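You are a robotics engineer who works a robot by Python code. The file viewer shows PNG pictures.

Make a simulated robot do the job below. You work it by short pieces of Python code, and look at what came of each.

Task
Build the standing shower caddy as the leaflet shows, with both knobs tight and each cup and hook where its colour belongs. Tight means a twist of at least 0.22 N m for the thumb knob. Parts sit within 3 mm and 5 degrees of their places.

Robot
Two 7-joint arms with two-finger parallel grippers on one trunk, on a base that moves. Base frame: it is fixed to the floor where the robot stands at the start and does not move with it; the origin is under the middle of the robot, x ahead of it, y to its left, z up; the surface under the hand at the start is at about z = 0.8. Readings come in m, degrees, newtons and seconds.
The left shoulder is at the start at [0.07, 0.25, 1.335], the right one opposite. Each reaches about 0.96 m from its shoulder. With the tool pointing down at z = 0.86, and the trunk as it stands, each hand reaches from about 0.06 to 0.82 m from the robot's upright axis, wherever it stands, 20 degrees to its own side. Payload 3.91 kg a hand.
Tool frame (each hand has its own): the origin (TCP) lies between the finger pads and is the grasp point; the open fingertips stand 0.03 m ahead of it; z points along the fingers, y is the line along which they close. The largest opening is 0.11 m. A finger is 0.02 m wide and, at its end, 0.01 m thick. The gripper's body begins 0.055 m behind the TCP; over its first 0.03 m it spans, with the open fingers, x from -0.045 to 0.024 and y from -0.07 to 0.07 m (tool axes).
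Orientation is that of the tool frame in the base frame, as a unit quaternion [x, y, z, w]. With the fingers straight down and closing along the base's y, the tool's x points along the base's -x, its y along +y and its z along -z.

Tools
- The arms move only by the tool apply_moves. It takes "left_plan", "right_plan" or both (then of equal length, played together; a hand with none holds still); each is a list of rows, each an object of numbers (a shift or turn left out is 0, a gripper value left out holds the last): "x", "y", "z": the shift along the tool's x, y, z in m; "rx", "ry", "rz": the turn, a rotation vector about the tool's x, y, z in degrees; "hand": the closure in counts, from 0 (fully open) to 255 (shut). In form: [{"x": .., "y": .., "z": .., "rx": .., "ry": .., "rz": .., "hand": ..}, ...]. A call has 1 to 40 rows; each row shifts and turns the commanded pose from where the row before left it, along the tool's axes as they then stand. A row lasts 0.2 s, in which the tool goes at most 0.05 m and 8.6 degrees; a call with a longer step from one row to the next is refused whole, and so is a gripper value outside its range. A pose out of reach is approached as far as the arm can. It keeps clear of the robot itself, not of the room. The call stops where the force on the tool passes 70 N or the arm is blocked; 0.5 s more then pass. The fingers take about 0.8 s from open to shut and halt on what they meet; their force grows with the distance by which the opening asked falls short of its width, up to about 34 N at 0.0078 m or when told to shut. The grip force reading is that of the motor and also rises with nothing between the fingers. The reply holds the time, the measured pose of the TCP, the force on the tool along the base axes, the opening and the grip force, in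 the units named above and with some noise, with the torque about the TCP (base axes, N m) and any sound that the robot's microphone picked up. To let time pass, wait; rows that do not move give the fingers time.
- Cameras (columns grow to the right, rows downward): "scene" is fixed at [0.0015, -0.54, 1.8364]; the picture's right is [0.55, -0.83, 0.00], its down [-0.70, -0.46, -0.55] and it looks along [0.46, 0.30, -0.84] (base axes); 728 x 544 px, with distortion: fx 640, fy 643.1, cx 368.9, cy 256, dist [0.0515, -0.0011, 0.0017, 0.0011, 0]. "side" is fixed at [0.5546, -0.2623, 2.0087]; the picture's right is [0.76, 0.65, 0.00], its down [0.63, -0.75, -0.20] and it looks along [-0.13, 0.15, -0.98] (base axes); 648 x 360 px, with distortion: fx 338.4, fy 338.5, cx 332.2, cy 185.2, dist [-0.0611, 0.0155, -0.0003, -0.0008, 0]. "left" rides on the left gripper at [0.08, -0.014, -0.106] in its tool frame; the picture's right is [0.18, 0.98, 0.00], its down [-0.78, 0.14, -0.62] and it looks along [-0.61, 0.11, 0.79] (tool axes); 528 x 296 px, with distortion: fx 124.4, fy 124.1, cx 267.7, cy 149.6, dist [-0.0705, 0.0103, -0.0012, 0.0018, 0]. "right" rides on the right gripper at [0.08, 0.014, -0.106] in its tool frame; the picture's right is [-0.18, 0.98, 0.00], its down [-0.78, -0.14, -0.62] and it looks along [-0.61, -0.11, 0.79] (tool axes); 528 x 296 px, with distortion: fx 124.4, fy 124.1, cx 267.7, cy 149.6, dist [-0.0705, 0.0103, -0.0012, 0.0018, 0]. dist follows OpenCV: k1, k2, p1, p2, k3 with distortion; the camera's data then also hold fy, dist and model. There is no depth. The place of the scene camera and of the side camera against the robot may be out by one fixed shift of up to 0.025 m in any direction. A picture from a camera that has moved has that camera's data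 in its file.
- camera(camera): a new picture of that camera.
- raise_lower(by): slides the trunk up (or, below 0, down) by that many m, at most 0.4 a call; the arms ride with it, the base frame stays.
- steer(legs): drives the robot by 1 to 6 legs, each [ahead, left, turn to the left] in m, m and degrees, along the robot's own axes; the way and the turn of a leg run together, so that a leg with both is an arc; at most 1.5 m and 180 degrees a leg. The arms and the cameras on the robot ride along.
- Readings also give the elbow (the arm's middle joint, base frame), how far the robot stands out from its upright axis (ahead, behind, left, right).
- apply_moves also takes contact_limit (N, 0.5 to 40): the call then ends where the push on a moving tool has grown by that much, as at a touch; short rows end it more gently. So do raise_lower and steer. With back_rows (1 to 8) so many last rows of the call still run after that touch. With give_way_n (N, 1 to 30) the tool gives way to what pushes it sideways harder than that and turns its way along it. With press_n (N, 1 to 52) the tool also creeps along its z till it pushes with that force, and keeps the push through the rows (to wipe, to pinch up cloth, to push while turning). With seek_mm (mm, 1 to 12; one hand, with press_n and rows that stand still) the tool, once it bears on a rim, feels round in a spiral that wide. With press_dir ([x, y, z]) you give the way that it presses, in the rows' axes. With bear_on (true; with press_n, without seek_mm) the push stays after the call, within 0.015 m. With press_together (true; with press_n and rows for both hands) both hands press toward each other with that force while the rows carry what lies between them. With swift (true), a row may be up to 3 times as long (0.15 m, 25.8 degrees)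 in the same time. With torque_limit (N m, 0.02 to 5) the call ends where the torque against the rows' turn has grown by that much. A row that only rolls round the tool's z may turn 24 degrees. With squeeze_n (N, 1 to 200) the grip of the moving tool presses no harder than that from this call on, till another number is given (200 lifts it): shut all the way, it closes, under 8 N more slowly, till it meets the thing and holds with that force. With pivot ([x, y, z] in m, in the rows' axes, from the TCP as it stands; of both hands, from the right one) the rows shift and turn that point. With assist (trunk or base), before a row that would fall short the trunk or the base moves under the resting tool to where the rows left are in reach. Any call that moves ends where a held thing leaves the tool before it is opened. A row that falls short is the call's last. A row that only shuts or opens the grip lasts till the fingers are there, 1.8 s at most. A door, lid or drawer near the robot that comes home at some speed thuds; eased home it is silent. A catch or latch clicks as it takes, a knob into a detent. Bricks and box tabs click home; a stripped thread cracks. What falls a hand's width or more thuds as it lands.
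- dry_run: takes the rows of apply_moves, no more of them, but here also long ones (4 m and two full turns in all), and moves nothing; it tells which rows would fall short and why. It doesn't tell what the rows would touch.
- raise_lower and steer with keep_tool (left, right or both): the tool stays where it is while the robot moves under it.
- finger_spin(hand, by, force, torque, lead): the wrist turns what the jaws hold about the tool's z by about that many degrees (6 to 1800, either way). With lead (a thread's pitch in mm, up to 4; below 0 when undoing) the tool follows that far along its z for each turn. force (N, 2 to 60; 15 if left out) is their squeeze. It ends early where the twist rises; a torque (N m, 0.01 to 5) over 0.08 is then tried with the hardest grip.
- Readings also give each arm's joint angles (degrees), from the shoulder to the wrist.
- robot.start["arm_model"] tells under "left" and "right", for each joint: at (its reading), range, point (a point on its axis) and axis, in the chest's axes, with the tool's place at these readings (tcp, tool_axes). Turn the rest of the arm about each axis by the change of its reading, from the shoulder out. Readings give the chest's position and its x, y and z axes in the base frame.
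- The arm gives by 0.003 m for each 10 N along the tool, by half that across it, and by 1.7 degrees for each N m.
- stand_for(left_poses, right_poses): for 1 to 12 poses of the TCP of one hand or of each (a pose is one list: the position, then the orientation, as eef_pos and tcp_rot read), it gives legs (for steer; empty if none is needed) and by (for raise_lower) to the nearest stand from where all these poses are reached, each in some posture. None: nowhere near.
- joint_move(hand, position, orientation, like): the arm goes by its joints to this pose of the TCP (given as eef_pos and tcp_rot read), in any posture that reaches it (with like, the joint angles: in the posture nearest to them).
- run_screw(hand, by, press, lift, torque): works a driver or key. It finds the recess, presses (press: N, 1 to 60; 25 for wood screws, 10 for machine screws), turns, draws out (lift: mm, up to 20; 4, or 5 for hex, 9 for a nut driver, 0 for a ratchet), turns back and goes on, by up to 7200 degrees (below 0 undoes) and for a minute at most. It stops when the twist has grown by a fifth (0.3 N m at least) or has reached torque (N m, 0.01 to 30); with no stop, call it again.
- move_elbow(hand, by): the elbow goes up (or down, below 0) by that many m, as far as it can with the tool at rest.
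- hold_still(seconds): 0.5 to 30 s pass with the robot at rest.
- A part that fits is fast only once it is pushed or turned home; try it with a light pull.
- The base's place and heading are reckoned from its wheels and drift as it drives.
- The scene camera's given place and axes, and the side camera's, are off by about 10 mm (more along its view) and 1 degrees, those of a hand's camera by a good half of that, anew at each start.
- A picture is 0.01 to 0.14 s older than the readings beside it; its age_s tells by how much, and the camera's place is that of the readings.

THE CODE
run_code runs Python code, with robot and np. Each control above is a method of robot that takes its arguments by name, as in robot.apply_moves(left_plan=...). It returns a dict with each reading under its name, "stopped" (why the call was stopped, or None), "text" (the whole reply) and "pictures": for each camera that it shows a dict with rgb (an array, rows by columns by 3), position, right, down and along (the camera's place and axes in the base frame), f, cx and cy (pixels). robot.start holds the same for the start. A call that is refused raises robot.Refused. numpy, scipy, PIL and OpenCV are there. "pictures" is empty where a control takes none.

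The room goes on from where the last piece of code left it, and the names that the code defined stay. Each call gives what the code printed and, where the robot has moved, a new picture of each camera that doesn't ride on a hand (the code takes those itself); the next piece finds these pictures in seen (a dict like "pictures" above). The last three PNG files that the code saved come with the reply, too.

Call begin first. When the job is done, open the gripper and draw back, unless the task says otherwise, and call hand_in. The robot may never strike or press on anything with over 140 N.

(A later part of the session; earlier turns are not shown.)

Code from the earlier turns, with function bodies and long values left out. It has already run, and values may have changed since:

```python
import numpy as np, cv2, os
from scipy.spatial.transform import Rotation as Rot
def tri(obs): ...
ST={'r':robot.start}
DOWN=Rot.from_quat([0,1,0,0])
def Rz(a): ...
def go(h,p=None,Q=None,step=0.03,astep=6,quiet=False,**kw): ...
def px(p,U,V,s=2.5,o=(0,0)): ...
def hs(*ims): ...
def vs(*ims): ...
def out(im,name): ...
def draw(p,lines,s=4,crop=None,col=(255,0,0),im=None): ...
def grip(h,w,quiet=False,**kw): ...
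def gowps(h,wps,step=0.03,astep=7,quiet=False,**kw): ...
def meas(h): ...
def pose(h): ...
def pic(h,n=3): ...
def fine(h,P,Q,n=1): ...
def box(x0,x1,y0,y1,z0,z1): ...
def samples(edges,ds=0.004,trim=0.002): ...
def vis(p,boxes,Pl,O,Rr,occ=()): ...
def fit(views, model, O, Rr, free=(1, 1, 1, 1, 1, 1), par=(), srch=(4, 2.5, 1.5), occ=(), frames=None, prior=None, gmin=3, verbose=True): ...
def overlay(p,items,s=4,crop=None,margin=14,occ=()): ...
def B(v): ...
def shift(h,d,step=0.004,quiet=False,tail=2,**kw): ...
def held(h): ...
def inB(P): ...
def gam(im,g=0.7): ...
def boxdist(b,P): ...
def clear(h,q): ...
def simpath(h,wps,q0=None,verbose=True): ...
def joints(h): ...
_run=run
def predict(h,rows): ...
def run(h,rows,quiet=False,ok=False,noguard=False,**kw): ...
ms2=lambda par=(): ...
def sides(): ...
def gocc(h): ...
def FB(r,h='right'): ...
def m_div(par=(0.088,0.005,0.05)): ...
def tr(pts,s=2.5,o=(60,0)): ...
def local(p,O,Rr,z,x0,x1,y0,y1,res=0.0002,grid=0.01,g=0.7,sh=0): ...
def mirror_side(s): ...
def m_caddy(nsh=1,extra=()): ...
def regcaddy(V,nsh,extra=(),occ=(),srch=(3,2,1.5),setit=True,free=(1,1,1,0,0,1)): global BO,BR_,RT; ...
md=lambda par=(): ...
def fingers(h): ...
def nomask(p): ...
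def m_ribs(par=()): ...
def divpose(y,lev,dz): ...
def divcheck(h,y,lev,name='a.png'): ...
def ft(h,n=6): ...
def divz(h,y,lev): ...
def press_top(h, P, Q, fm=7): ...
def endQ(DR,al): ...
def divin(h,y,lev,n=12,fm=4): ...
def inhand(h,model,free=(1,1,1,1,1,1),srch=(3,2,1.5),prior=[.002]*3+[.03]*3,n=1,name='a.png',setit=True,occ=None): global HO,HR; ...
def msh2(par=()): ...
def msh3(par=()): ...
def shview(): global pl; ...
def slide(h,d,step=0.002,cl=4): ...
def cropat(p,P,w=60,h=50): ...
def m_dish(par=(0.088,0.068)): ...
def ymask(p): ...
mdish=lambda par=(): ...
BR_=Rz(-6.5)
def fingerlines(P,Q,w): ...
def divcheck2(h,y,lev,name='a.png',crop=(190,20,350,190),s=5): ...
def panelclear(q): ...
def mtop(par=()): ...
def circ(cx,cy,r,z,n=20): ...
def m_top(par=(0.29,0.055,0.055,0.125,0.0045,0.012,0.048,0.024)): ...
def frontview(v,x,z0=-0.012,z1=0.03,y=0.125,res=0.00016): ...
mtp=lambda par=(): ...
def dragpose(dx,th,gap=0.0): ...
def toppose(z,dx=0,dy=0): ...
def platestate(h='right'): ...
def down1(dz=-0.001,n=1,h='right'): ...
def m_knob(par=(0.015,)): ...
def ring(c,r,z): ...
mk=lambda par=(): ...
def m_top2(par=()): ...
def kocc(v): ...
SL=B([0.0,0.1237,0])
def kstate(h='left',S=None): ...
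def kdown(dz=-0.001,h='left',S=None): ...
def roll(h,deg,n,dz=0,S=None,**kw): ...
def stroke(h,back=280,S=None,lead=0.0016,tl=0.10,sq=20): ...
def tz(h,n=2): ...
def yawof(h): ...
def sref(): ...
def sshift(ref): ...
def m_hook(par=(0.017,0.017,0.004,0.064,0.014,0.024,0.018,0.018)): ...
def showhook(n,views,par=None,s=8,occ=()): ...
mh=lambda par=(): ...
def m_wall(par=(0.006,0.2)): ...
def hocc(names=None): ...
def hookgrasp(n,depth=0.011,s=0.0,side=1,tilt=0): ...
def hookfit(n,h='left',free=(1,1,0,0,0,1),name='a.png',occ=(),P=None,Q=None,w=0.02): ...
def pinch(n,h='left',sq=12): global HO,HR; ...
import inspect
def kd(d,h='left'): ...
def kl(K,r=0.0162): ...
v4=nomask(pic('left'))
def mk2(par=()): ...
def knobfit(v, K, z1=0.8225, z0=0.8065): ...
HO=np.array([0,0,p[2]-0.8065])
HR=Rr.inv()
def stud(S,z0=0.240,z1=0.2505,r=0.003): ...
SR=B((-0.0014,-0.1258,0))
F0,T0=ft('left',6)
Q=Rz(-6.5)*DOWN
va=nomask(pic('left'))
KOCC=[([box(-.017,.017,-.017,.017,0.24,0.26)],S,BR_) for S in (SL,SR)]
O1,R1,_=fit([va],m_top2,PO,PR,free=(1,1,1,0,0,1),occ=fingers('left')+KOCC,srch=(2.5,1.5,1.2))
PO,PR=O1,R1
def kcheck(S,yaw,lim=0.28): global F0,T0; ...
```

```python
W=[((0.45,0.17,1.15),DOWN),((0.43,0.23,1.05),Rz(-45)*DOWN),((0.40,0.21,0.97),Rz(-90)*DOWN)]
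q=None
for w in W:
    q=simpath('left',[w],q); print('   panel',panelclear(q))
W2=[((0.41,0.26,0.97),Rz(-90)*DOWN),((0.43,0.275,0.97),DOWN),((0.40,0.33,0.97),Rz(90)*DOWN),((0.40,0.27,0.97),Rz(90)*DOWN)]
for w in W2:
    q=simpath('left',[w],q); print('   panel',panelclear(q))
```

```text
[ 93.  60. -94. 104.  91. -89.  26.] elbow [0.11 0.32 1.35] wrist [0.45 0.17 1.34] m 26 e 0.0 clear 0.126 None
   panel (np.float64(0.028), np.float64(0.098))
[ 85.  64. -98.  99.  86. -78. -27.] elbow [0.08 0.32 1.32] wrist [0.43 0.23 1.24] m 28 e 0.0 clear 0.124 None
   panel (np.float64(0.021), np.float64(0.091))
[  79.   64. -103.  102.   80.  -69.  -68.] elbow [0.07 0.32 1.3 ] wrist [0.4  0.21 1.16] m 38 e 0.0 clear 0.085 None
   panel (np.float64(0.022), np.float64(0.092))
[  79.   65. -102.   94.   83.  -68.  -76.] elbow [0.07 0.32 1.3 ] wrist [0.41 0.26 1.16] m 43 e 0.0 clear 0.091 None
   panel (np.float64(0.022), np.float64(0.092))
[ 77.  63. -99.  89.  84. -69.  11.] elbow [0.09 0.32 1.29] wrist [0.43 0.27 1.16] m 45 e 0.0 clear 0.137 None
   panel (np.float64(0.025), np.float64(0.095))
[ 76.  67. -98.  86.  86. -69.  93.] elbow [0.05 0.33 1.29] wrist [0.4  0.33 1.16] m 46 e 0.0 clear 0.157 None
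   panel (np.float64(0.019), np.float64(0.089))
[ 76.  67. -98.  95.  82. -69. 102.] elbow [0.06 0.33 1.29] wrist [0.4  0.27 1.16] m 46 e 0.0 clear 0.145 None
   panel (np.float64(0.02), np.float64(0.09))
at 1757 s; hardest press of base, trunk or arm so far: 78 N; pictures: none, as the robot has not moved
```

```python
grip('left',0.085,quiet=True)
gowps('left',W,step=0.025)
VC=[nomask(pic('left'))]
for w in W2:
    go('left',*w,step=0.02,quiet=True); VC.append(nomask(pic('left')))
CW=np.array([0.378,0.235,0.885]); CP=np.array([0.38,0.318,0.885])
out(vs(hs(*[gam(draw(v,[],2),0.8) for v in VC[:2]]),hs(*[gam(draw(v,[],2),0.8) for v in VC[2:4]])),'a.png')
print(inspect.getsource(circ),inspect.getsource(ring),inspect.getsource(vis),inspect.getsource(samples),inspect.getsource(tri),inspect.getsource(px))
```

```text
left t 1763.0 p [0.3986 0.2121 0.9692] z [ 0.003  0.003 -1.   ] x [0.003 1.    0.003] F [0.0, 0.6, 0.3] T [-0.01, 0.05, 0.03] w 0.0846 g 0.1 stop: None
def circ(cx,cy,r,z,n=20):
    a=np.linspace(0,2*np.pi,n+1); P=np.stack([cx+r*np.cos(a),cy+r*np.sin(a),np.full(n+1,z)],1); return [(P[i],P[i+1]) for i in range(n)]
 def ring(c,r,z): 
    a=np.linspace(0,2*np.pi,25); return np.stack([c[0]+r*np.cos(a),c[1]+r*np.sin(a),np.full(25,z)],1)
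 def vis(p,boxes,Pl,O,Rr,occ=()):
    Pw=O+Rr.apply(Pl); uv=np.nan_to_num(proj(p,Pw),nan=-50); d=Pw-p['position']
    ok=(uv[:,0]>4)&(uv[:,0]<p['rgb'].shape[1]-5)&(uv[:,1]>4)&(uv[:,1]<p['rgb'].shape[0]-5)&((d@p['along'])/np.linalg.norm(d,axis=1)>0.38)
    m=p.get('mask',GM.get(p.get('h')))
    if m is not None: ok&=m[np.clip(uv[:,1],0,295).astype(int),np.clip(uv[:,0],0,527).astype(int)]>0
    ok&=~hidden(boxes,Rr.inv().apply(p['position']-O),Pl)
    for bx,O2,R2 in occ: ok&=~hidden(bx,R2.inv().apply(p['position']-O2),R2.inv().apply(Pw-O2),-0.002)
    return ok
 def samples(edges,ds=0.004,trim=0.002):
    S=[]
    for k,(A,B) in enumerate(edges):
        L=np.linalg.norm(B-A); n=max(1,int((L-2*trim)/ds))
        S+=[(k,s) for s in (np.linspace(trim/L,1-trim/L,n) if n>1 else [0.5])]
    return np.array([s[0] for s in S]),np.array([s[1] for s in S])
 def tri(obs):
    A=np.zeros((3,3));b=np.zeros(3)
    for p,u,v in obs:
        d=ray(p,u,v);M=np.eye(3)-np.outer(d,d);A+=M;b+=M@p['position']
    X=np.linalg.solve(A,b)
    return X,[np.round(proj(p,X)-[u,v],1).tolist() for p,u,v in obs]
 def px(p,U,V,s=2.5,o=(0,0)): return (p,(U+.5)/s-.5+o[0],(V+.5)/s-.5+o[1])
at 1774 s; hardest press of base, trunk or arm so far: 78 N; pictures: scene, side
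```

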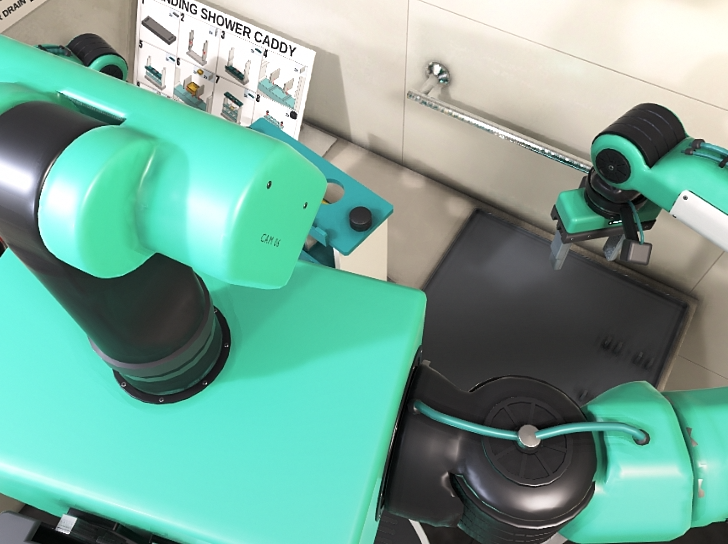

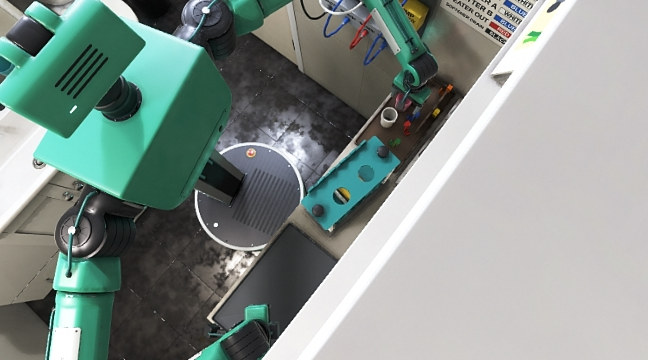

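```python
def m_cup(par=(0.028,0.024)): return [box(-.001,.001,-.001,.001,-.2,-.19)],circ(0,0,par[0],0,40)+circ(0,0,par[1],0,36)
CU={}
for n,C in (('white',CW),('pink',CP)):
    O,_,par=fit(VC,m_cup,C,Rot.identity(),free=(1,1,1,0,0,0),par=(0.028,0.024),srch=(2.5,2,1.5,1.2)); CU[n]=(O,par)
ims=[]
for v in VC[:4]:
    ims.append(draw(v,[ring(CU[n][0],r,CU[n][0][2]) for n in CU for r in CU[n][1]],3.2,(130,0,410,170)))
out(vs(hs(*ims[:2]),hs(*ims[2:])),'c.png')
```

```text
fit n 371 rms 0.31 O [0.3789 0.2322 0.8797] dO [ 0.9 -2.8 -5.3] dR [0. 0. 0.] par [0.0287 0.0234] sd [0.1 0.1 0.2 0.  0.  0.  0.1 0. ]
fit n 359 rms 0.28 O [0.3807 0.3173 0.8799] dO [ 0.7 -0.7 -5.1] dR [0. 0. 0.] par [0.0285 0.0236] sd [0.  0.  0.2 0.  0.  0.  0.1 0. ]
at 1774 s; hardest press of base, trunk or arm so far: 78 N; pictures: c.png
```

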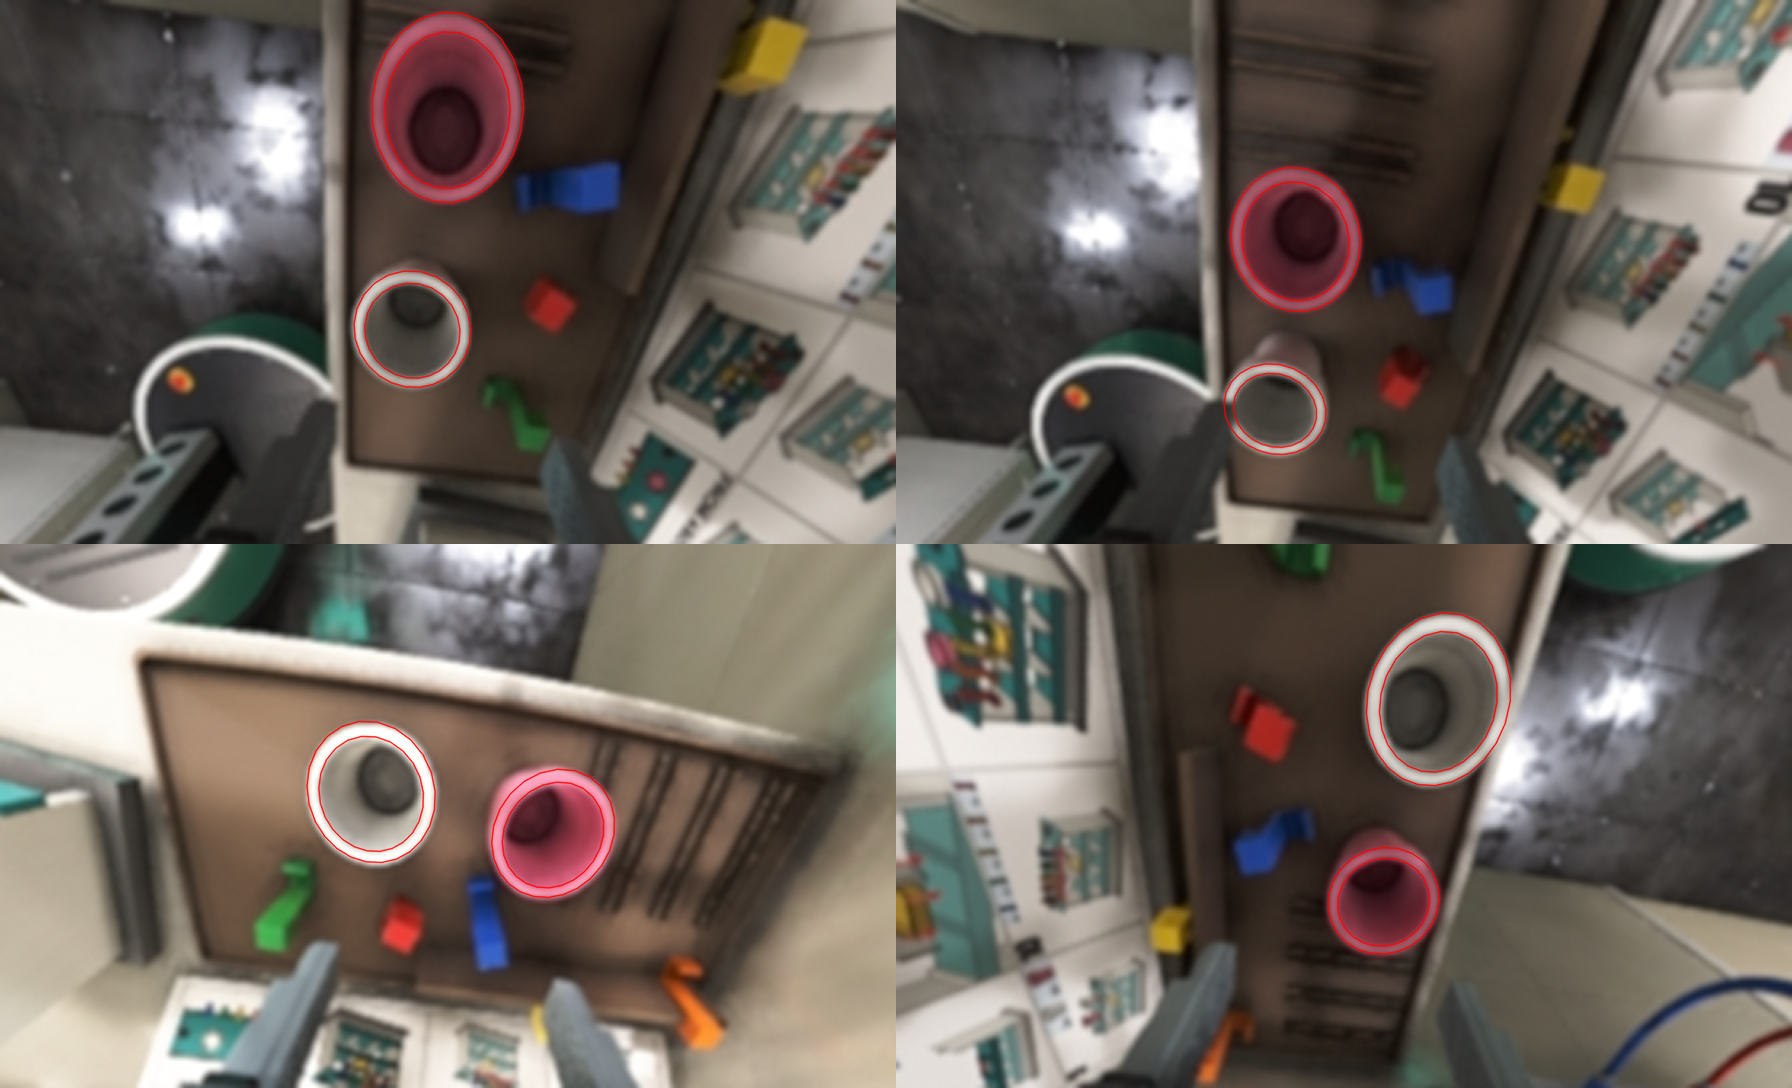

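```python
O=CU['white'][0]; O2=CU['pink'][0]
def cupl(O,prof): return [ring(O,r,z) for r,z in prof]
prof=[(0.0275,0.880),(0.023,0.8365),(0.021,0.8065)]
a=draw(v4,[],9,(55,0,245,105)); b=draw(v4,cupl(O,prof)+cupl(O2,prof),9,(55,0,245,105))
out(vs(a,b),'c.png')
```

```text
at 1774 s; hardest press of base, trunk or arm so far: 78 N; pictures: c.png
```

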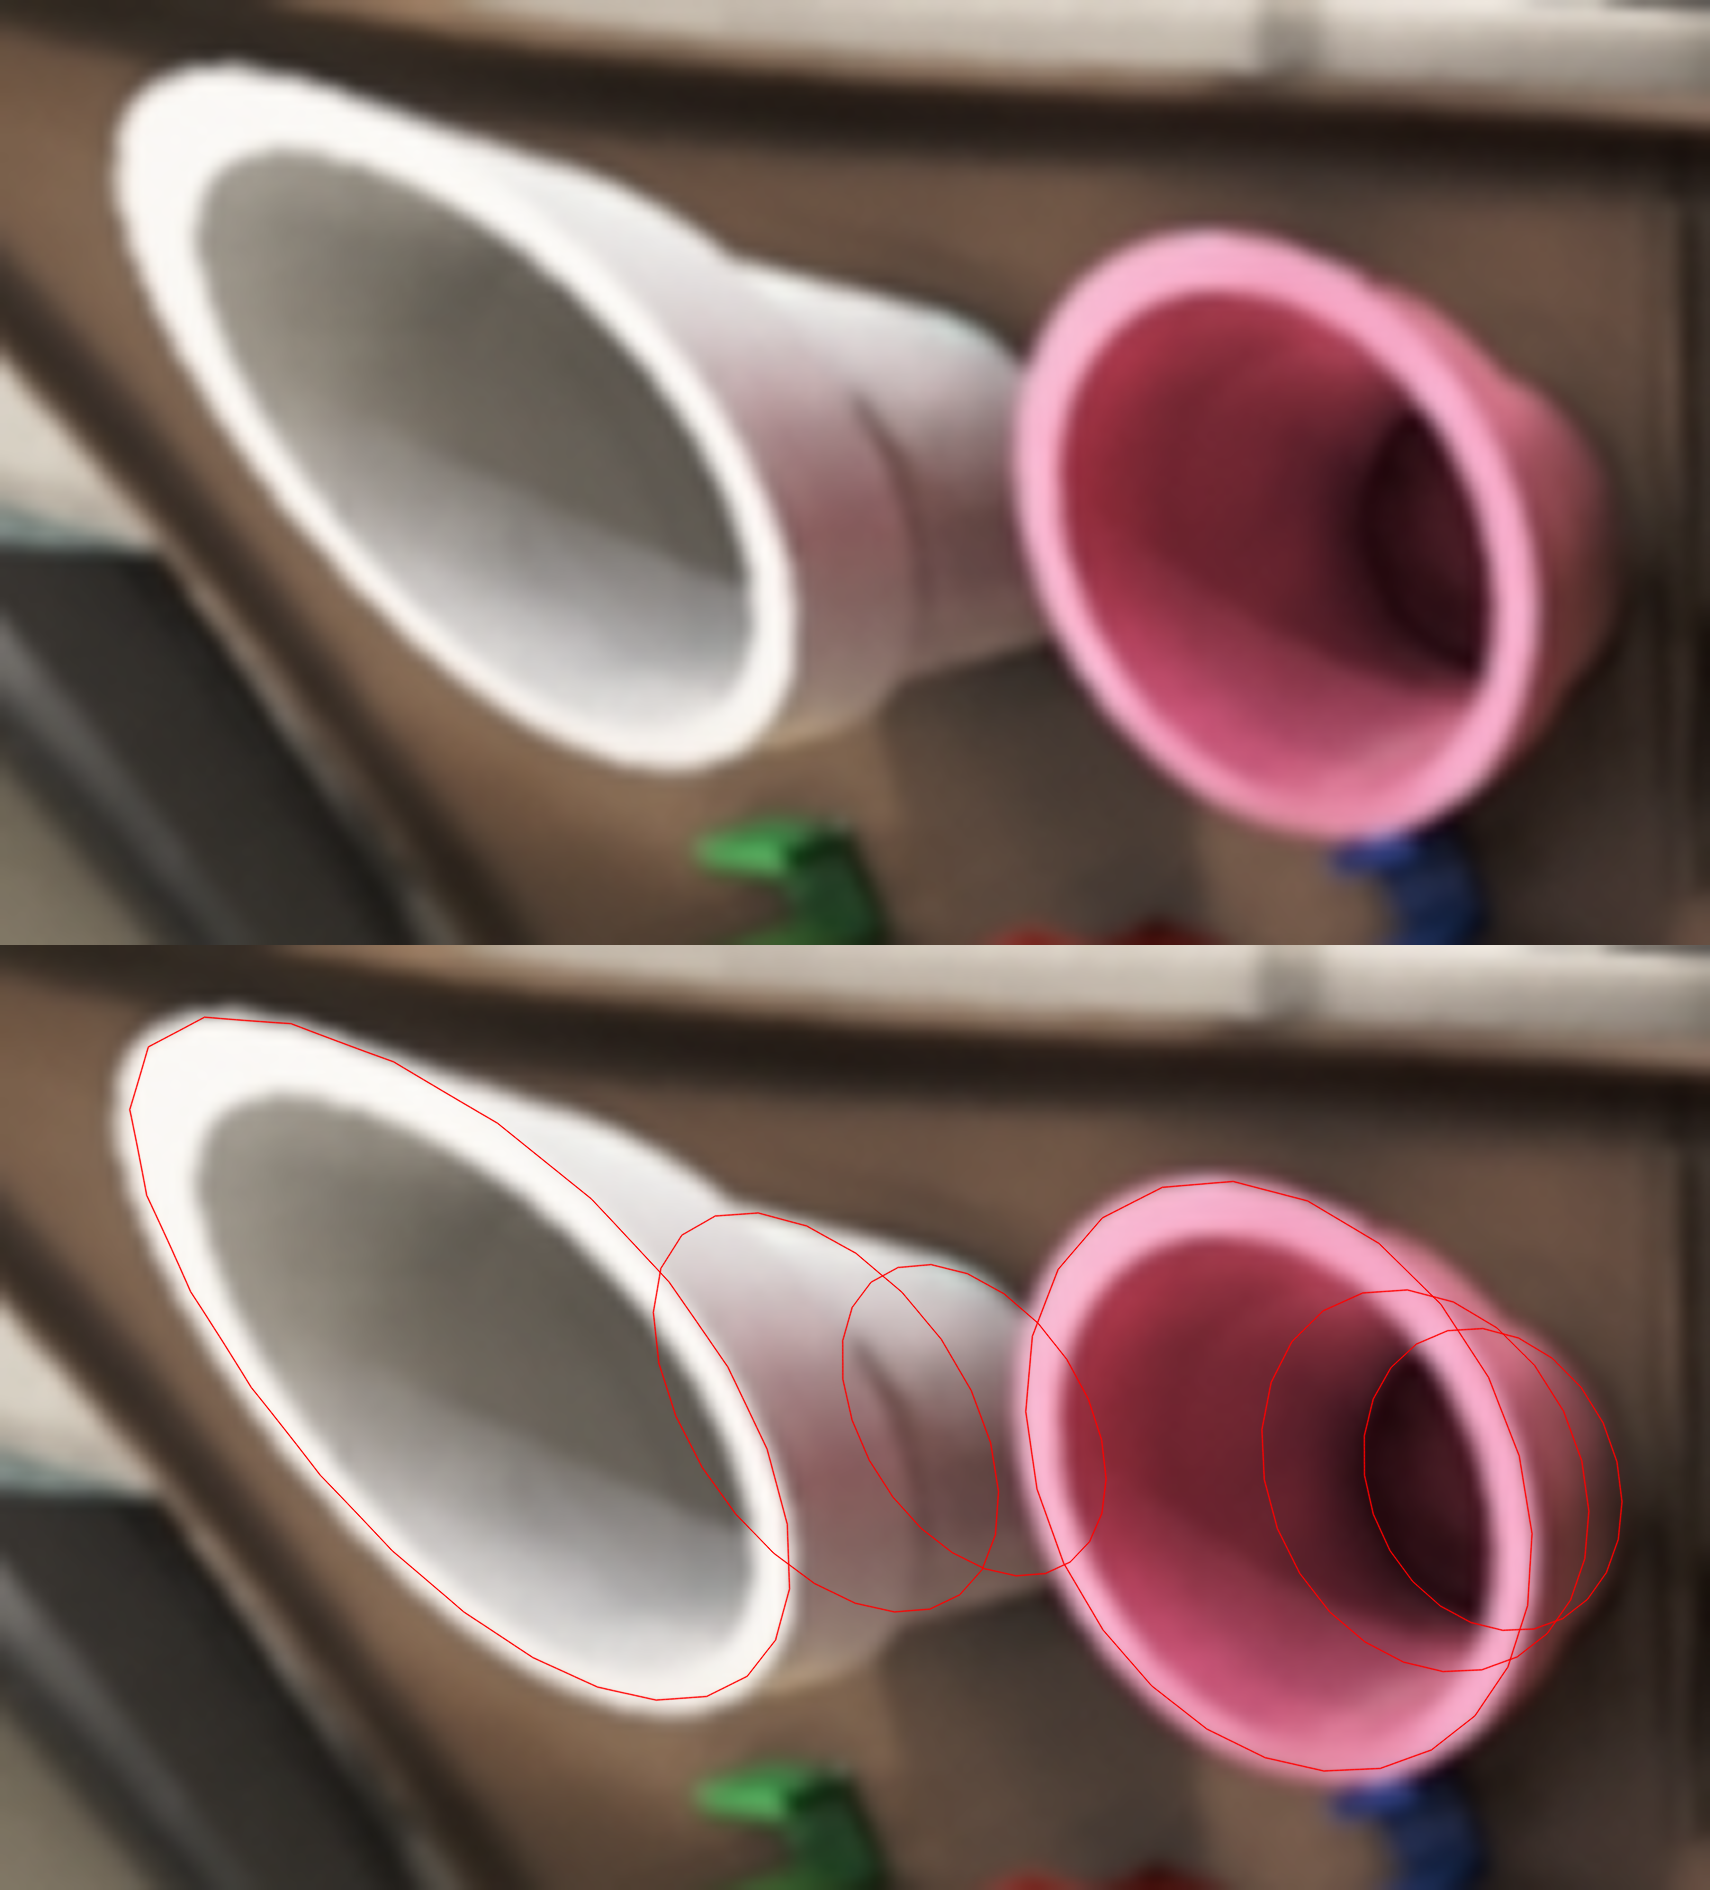

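```python
QC=Rz(-6.5)*DOWN
def cupfit(O,h='left',free=(1,1,0,0,0,0),name='c.png'):
    v=nomask(pic(h)); mc=lambda par=():m_cup((0.0284,0.0236))
    O1,R1,_=fit([v],mc,O,Rot.identity(),free=free,srch=(2.5,2,1.5,1.2),occ=fingers(h))
    out(gam(overlay(v,[(mc(),O1,R1)],9,cropat(v,O1,70,50),occ=fingers(h)),0.8),name); return O1,v
def cupgrab(n):
    global HO,HR
    O=CU[n][0].copy()
    grip('left',0.070,quiet=True)
    go('left',O+[0,0,0.08],QC,step=0.02,quiet=True)
    go('left',O+[0,0,0.042],QC,step=0.01,quiet=True); fine('left',O+[0,0,0.042],QC)
    O,v=cupfit(O)
    P=O+[0,0,0.03-0.016]
    fine('left',P+[0,0,0.028],QC)
    r=go('left',P,QC,step=0.004,contact_limit=2.5); 
    if r['stopped']: return r
    print(fine('left',P,QC))
    r=grip('left',0.0,squeeze_n=14)
    O,v=cupfit(O)
    HO=v['tR'].inv().apply(O-v['tp']); HR=v['tR'].inv()*BR_; print(HO); HO[1]=0
    return r
r=cupgrab('white')
```

```text
fit n 70 rms 0.18 O [0.3804 0.232  0.8797] dO [ 1.5 -0.2  0. ] dR [0. 0. 0.] par [] sd [0.1 0.1 0.  0.  0.  0. ]
left t 1783.8 p [0.3787 0.2323 0.8942] z [-0.002 -0.002 -1.   ] x [-0.993  0.116  0.002] F [0.4, -0.1, 0.4] T [0.03, 0.01, -0.03] w 0.0697 g 0.1 stop: None
(array([-0.2, -0. ,  0.2]), array([ 0.04, -0.  , -0.21]))
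left t 1785.4 p [0.3792 0.2328 0.894 ] z [-0.004 -0.004 -1.   ] x [-0.993  0.118  0.004] F [-0.6, 0.2, -0.4] T [0.0, -0.02, 0.0] w 0.055 g 12.1 stop: None
fit n 52 rms 0.21 O [0.3798 0.2327 0.8797] dO [-0.6  0.7  0. ] dR [0. 0. 0.] par [] sd [0.1 0.1 0.  0.  0.  0. ]
[0.0003 0.0006 0.014 ]
at 1785 s; hardest press of base, trunk or arm so far: 78 N; pictures: scene, side, c.png
```

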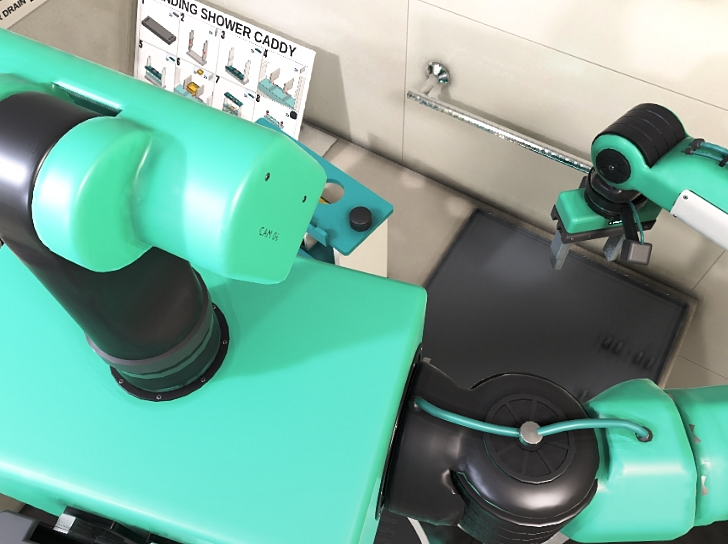

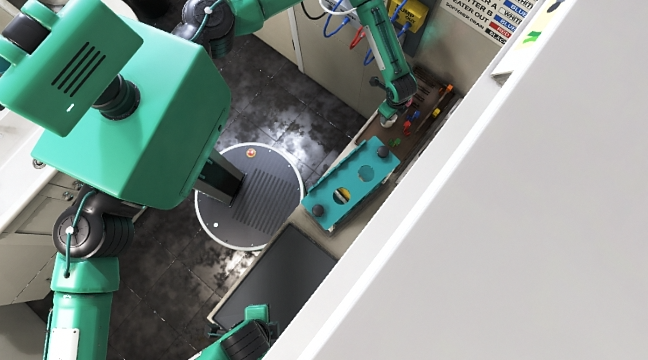

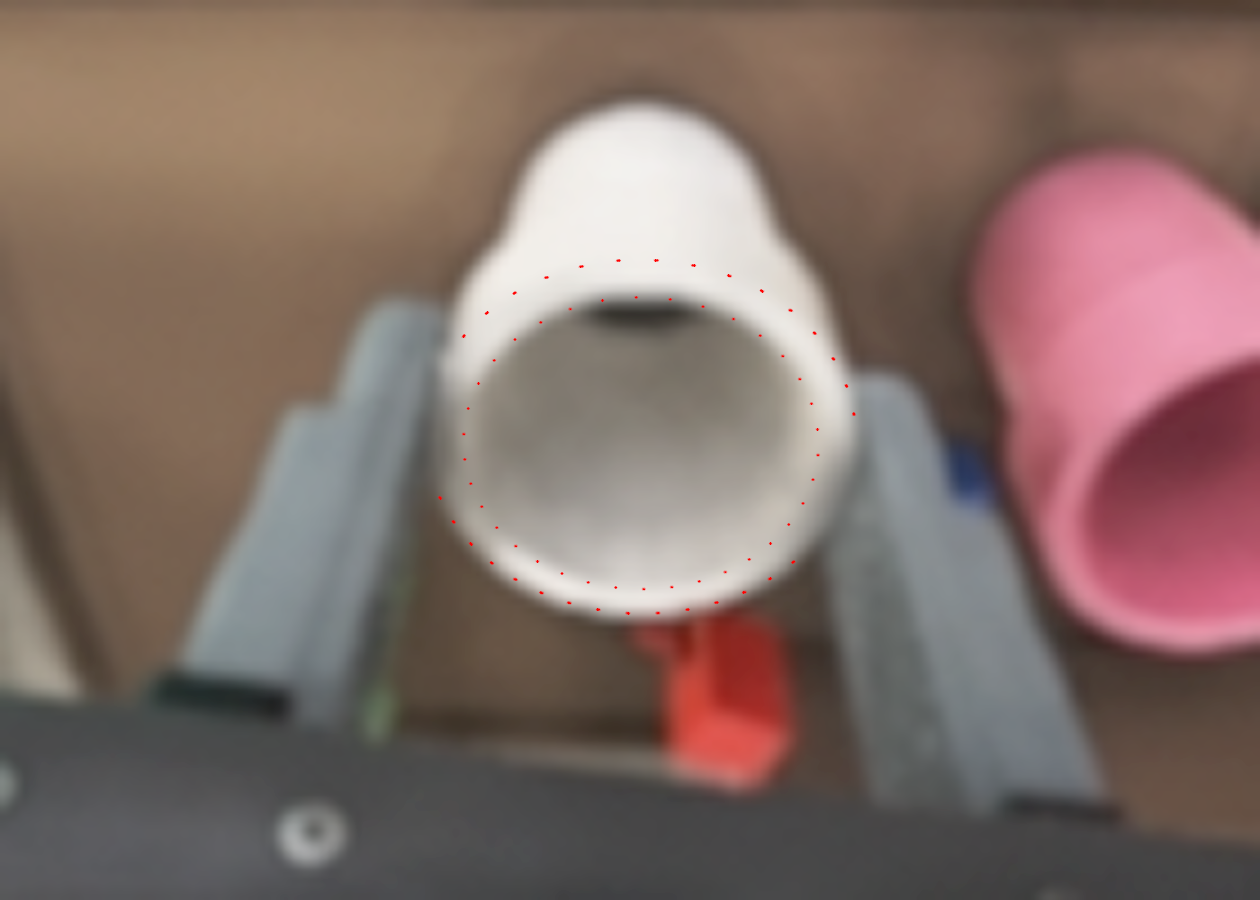

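```python
def cupcarry(y):
    p,_=pose('left')
    shift('left',[0,0,0.03],step=0.004,quiet=True)
    H=PO+PR.apply([0.012,y,0])
    W=[((p[0]+0.01,p[1]-0.005,1.02),QC),((0.42,0.21,1.195),QC),((H[0],H[1],1.195),QC)]
    q=None
    for w in W:
        q=simpath('left',[w],q); print('   panel',panelclear(q))
    gowps('left',W,step=0.025)
    return H
H=cupcarry(-0.048)
v=nomask(pic('left'))
def cocc(v): return [([box(-.029,.029,-.029,.029,0.012,0.04),box(-.024,.024,-.024,.024,0.04,0.09)],v['tp'],v['tR'])]
O1,R1,_=fit([v],m_top2,PO,PR,free=(1,1,0,0,0,1),occ=fingers('left')+KOCC+cocc(v),srch=(2.5,1.5,1.2)); print(inB(O1),(BR_.inv()*R1).as_rotvec(degrees=True))
out(overlay(v,[(m_top2(),O1,R1)],6,occ=fingers('left')+KOCC+cocc(v)),'c.png')
```

```text
[ 82.  69. -99. 105.  83. -74.  13.] elbow [0.05 0.33 1.31] wrist [0.39 0.23 1.21] m 39 e 0.0 clear 0.105 None
   panel (np.float64(0.016), np.float64(0.086))
[ 97.  66. -91. 105.  94. -94.  15.] elbow [0.07 0.33 1.36] wrist [0.42 0.21 1.39] m 21 e 0.0 clear 0.114 None
   panel (np.float64(0.019), np.float64(0.089))
[ 97.  29. -90. 113.  97. -90.  60.] elbow [0.29 0.21 1.38] wrist [ 0.46 -0.13  1.39] m 22 e 0.0 clear 0.171 0.271
   panel (np.float64(0.139), np.float64(0.209))
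left t 1795.0 p [ 0.4568 -0.1251  1.1953] z [-0.    -0.006 -1.   ] x [-0.994  0.108 -0.   ] F [0.5, -0.6, -0.7] T [-0.04, 0.02, 0.03] w 0.055 g 11.8 stop: None
fit n 96 rms 0.23 O [ 0.45   -0.0777  1.0643] dO [-0.3 -1.1  0. ] dR [ 0.    0.   -0.07] par [] sd [0.1 0.1 0.  0.  0.  1.1]
[-0.     -0.0015  0.24  ] [0.     0.     0.0543]
at 1795 s; hardest press of base, trunk or arm so far: 78 N; pictures: scene, side, c.png
```

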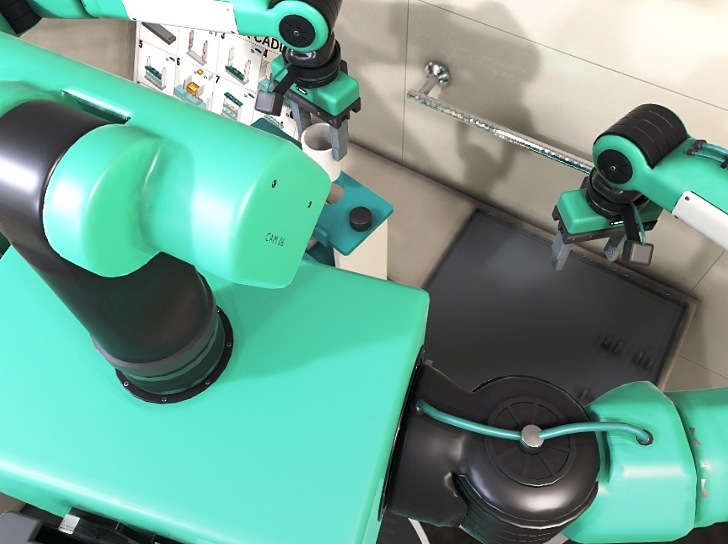

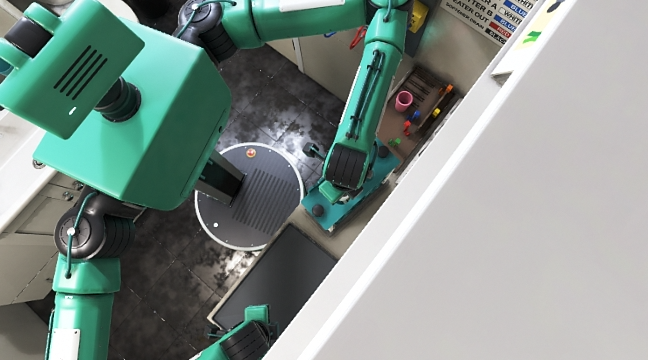

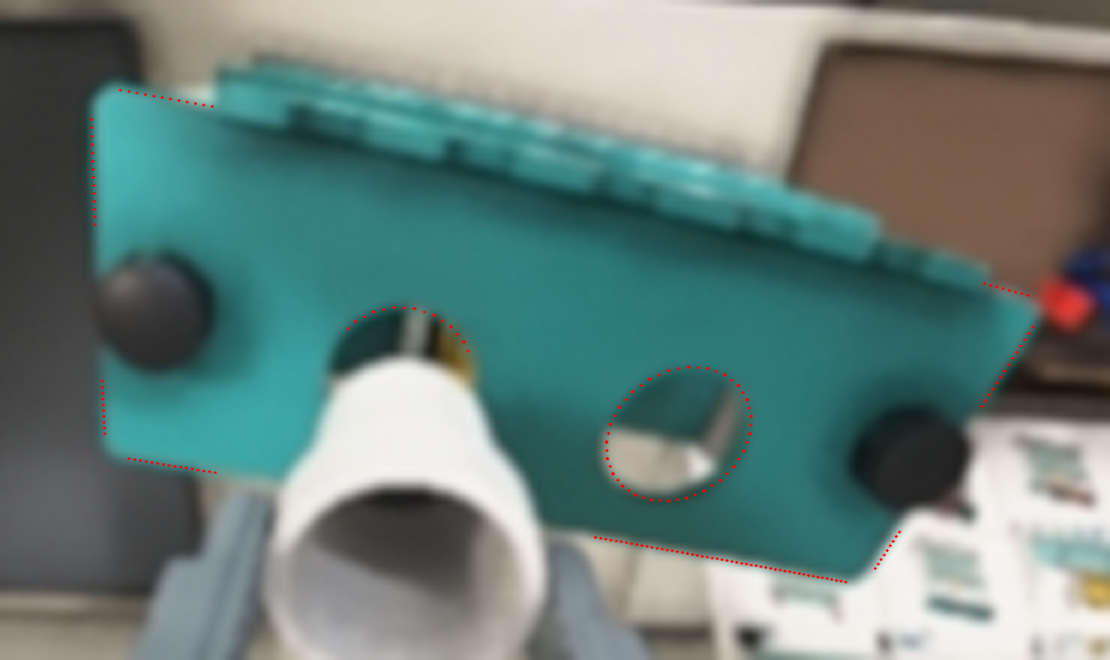

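```python
def cupdown(H):
    global F0,T0
    P=H+[0,0,0.0735+0.004]-QC.apply(HO)
    go('left',P,QC,step=0.008,quiet=True); print(fine('left',P,QC,2))
    F0,T0=ft('left',3)
    S=H-[0,0,0]
    for i in range(40):
        pm,Rm=meas('left'); z=(pm+Rm.apply(HO)-H)[2]
        dz=-0.005 if z>0.034 else -0.0012
        r=shift('left',[0,0,dz],step=0.002,quiet=True,tail=3,contact_limit=4); F=BR_.inv().apply(r['left_wrist_force'])-F0
        print(kstate('left',H),np.round(F,1),r['stopped'])
        if F[2]>2.5 or np.hypot(*F[:2])>3 or r['stopped'] or z<0.0185: break
H=(PO+O1)/2+PR.apply([0.012,-0.048,0])
cupdown(H)
v=nomask(pic('left')); out(gam(draw(v,[],6,(150,30,400,170)),0.9),'c.png')
```

```text
(array([ 0.1, -0. , -0.2]), array([-0.06,  0.28, -0.22]))
[ 0.4  2.4 72.1] [1.1 0.3 0.4] None
[ 0.3  0.2 65.8] [ 0.5 -0.1 -0. ] None
[ 0.1  0.6 62.7] [-0.5 -0.3 -0.5] None
[-1.   0.2 55.6] [ 1.1 -0.6  0.1] None
[-0.6  0.3 50.6] [-0.1  0.2 -0.7] None
[-0.  -0.  46.1] [ 0.6  0.2 -0.8] None
[ 0.1  0.  40.5] [ 0.7  0.4 -0. ] None
[-0.1  1.1 35.4] [ 0.6 -0.8 -1.2] None
[-0.2 -0.6 30.8] [ 1.4 -0.4 -1. ] None
[-0.7  0.2 29.5] [ 0.7 -0.3 -1. ] None
[ 0.   0.1 28.7] [ 1.5 -0.1  0.4] None
[ 0.1 -0.8 26.4] [ 1.3  0.3 -0.6] None
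[ 0.6  0.7 25.6] [ 2.   0.3 -0. ] None
[ 0.3 -0.5 25.6] [ 0.9  0.7 -0. ] None
[-0.2  0.1 23.2] [ 0.7  0.9 -0.2] None
[ 0.3 -0.7 22. ] [-0.4  0.3 -0.5] None
[ 0.1 -0.4 20.5] [ 2.4 -0.3 -0.2] None
[ 0.   0.1 20.3] [ 2.2 -0.8 -0.3] None
[-0.1  0.4 19.9] [ 2.2 -0.9  1.5] None
left t 1823.3 p [ 0.4572 -0.126   1.0984] z [-0.006  0.    -1.   ] x [-0.993  0.12   0.006] F [-0.2, 0.9, -1.0] T [0.01, -0.01, -0.01] w 0.055 g 11.8 stop: stopped in row 4 (left hand): the force on the tool changed by as much as was asked; the commanded pose now lies on the row's line, as far along as the tool got
[ 0.1 -0.  19.9] [ 0.   0.8 -1. ] stopped in row 4 (left hand): the force on the tool changed by as much as was asked; the commanded pose now lies on the row's line, as far along as the tool got
at 1823 s; hardest press of base, trunk or arm so far: 78 N; pictures: scene, side, c.png
```

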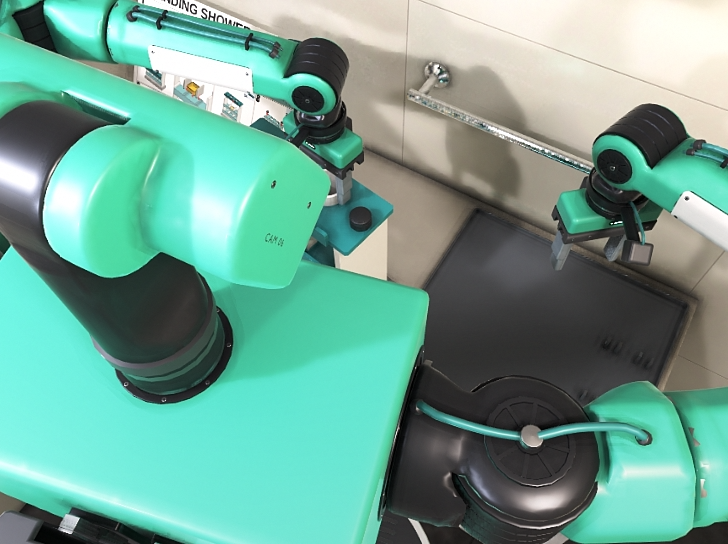

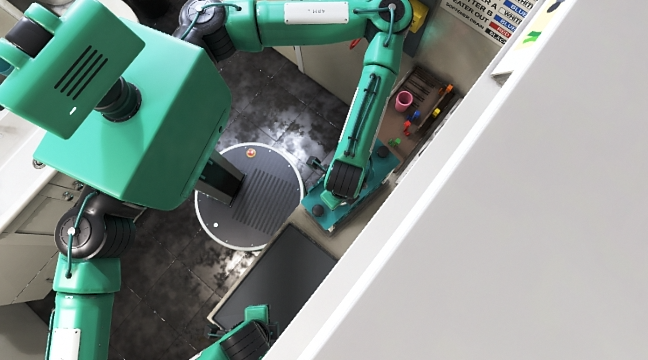

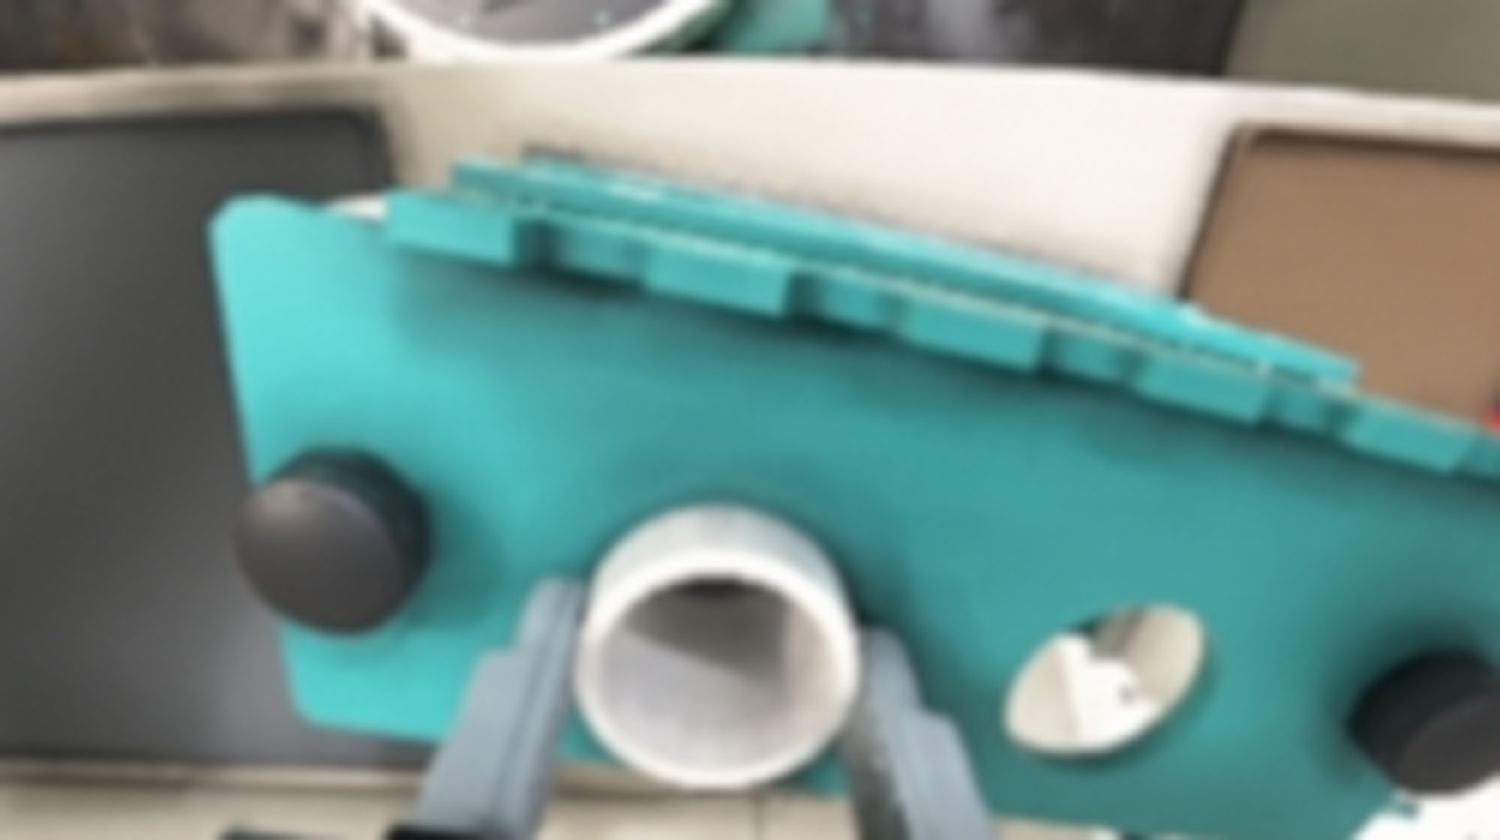

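```python
grip('left',0.061,quiet=True); grip('left',0.070,quiet=False)
shift('left',[0,0,0.06],step=0.008,quiet=True)
Ow,v=cupfit(H+[0,0,0.020],free=(1,1,1,0,0,0),name='d.png'); print(PR.inv().apply(Ow-PO))
O=CU['pink'][0]
W=[((0.44,0.18,1.16),QC),((0.40,0.29,1.02),QC),(O+[0,0,0.08],QC),(O+[0,0,0.014],QC)]
q=None
for w in W:
    q=simpath('left',[w],q); print('   panel',panelclear(q))
```

```text
left t 1824.9 p [ 0.4563 -0.1259  1.0983] z [-0.006  0.002 -1.   ] x [-0.993  0.116  0.006] F [-0.3, 0.5, 0.4] T [0.0, 0.01, 0.05] w 0.0695 g 0.2 stop: None
fit n 77 rms 0.22 O [ 0.4559 -0.1265  1.084 ] dO [-0.8 -0.3 -0.3] dR [0. 0. 0.] par [] sd [0.2 0.1 0.5 0.  0.  0. ]
[ 0.0111 -0.0489  0.0197]
[ 95.  62. -94. 105.  92. -90.  19.] elbow [0.1  0.32 1.35] wrist [0.44 0.18 1.35] m 25 e 0.0 clear 0.136 0.252
   panel (np.float64(0.026), np.float64(0.096))
[  83.   69. -100.   95.   86.  -74.    3.] elbow [0.05 0.33 1.31] wrist [0.4  0.29 1.21] m 27 e 0.0 clear 0.148 None
   panel (np.float64(0.018), np.float64(0.088))
[  78.   69. -102.   90.   85.  -67.   -2.] elbow [0.04 0.33 1.3 ] wrist [0.38 0.32 1.15] m 42 e 0.0 clear 0.172 None
   panel (np.float64(0.018), np.float64(0.088))
[  72.   65. -104.   85.   85.  -59.   -2.] elbow [0.06 0.32 1.27] wrist [0.38 0.32 1.08] m 43 e 0.0 clear 0.189 None
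   panel (np.float64(0.024), np.float64(0.094))
at 1827 s; hardest press of base, trunk or arm so far: 78 N; pictures: scene, side, d.png
```

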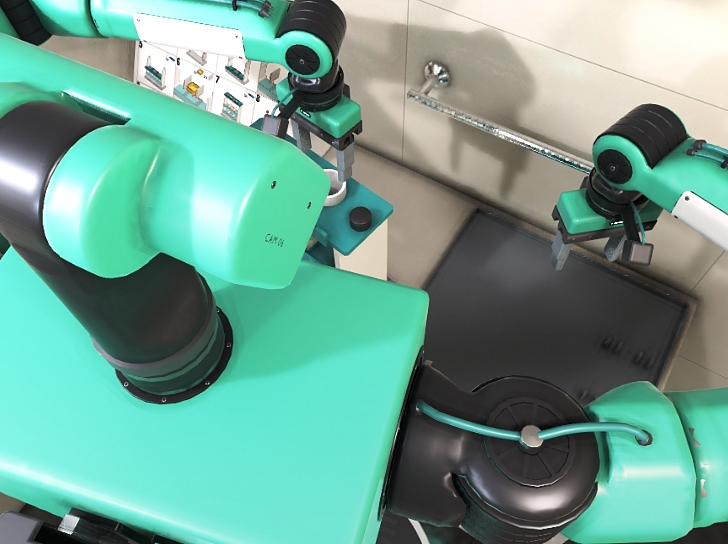

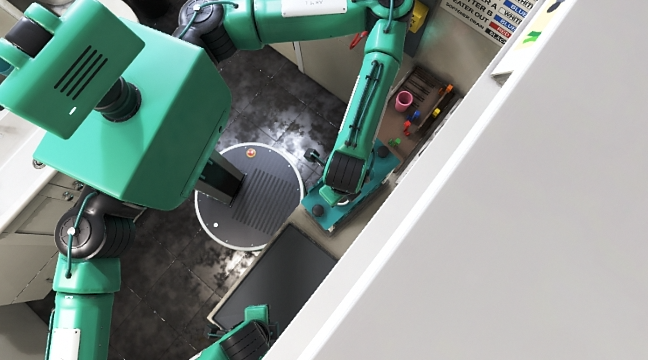

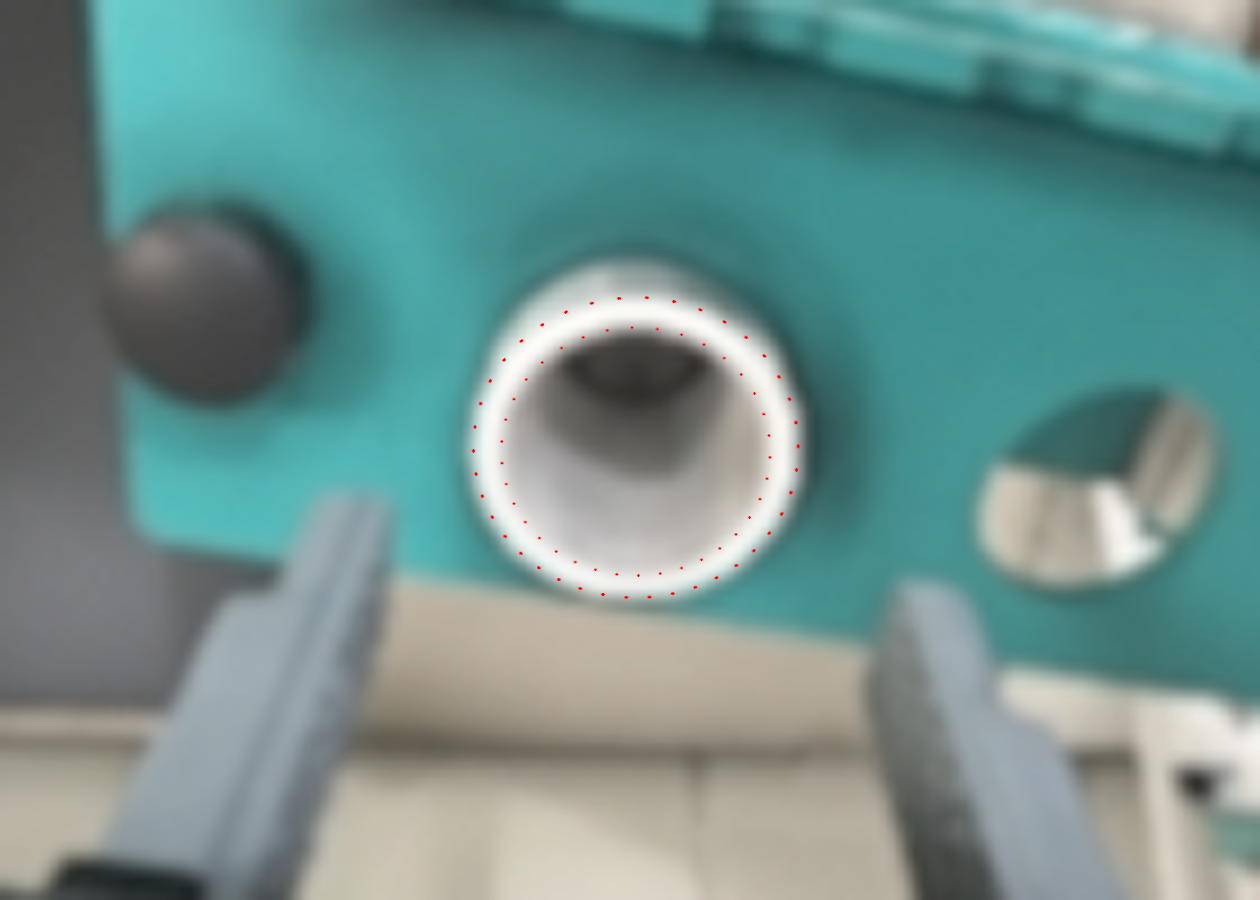

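```python
QC=Rz(25)*DOWN
gowps('left',[((0.44,0.18,1.16),QC),((0.40,0.29,1.02),QC)],step=0.025,quiet=True)
r=cupgrab('pink')
```

```text
fit n 67 rms 0.16 O [0.3812 0.3177 0.8799] dO [0.6 0.4 0. ] dR [0. 0. 0.] par [] sd [0.1 0.1 0.  0.  0.  0. ]
left t 1839.8 p [0.3807 0.3164 0.8948] z [-0.003  0.005 -1.   ] x [-0.907 -0.422  0.001] F [-0.2, 0.7, -0.6] T [0.02, 0.01, 0.01] w 0.0695 g 0.0 stop: None
(array([ 0.1, -0.2,  0.2]), array([-0.24, -0.14, -0.02]))
left t 1841.7 p [0.3807 0.3167 0.8945] z [ 0.001 -0.006 -1.   ] x [-0.907 -0.422  0.001] F [0.4, 0.1, -0.1] T [0.02, 0.01, -0.01] w 0.0536 g 12.0 stop: None
fit n 58 rms 0.21 O [0.3805 0.3176 0.8799] dO [-0.7 -0.1  0. ] dR [0. 0. 0.] par [] sd [0.1 0.1 0.  0.  0.  0. ]
[0.0007 0.0006 0.0142]
at 1842 s; hardest press of base, trunk or arm so far: 78 N; pictures: scene, side, c.png
```

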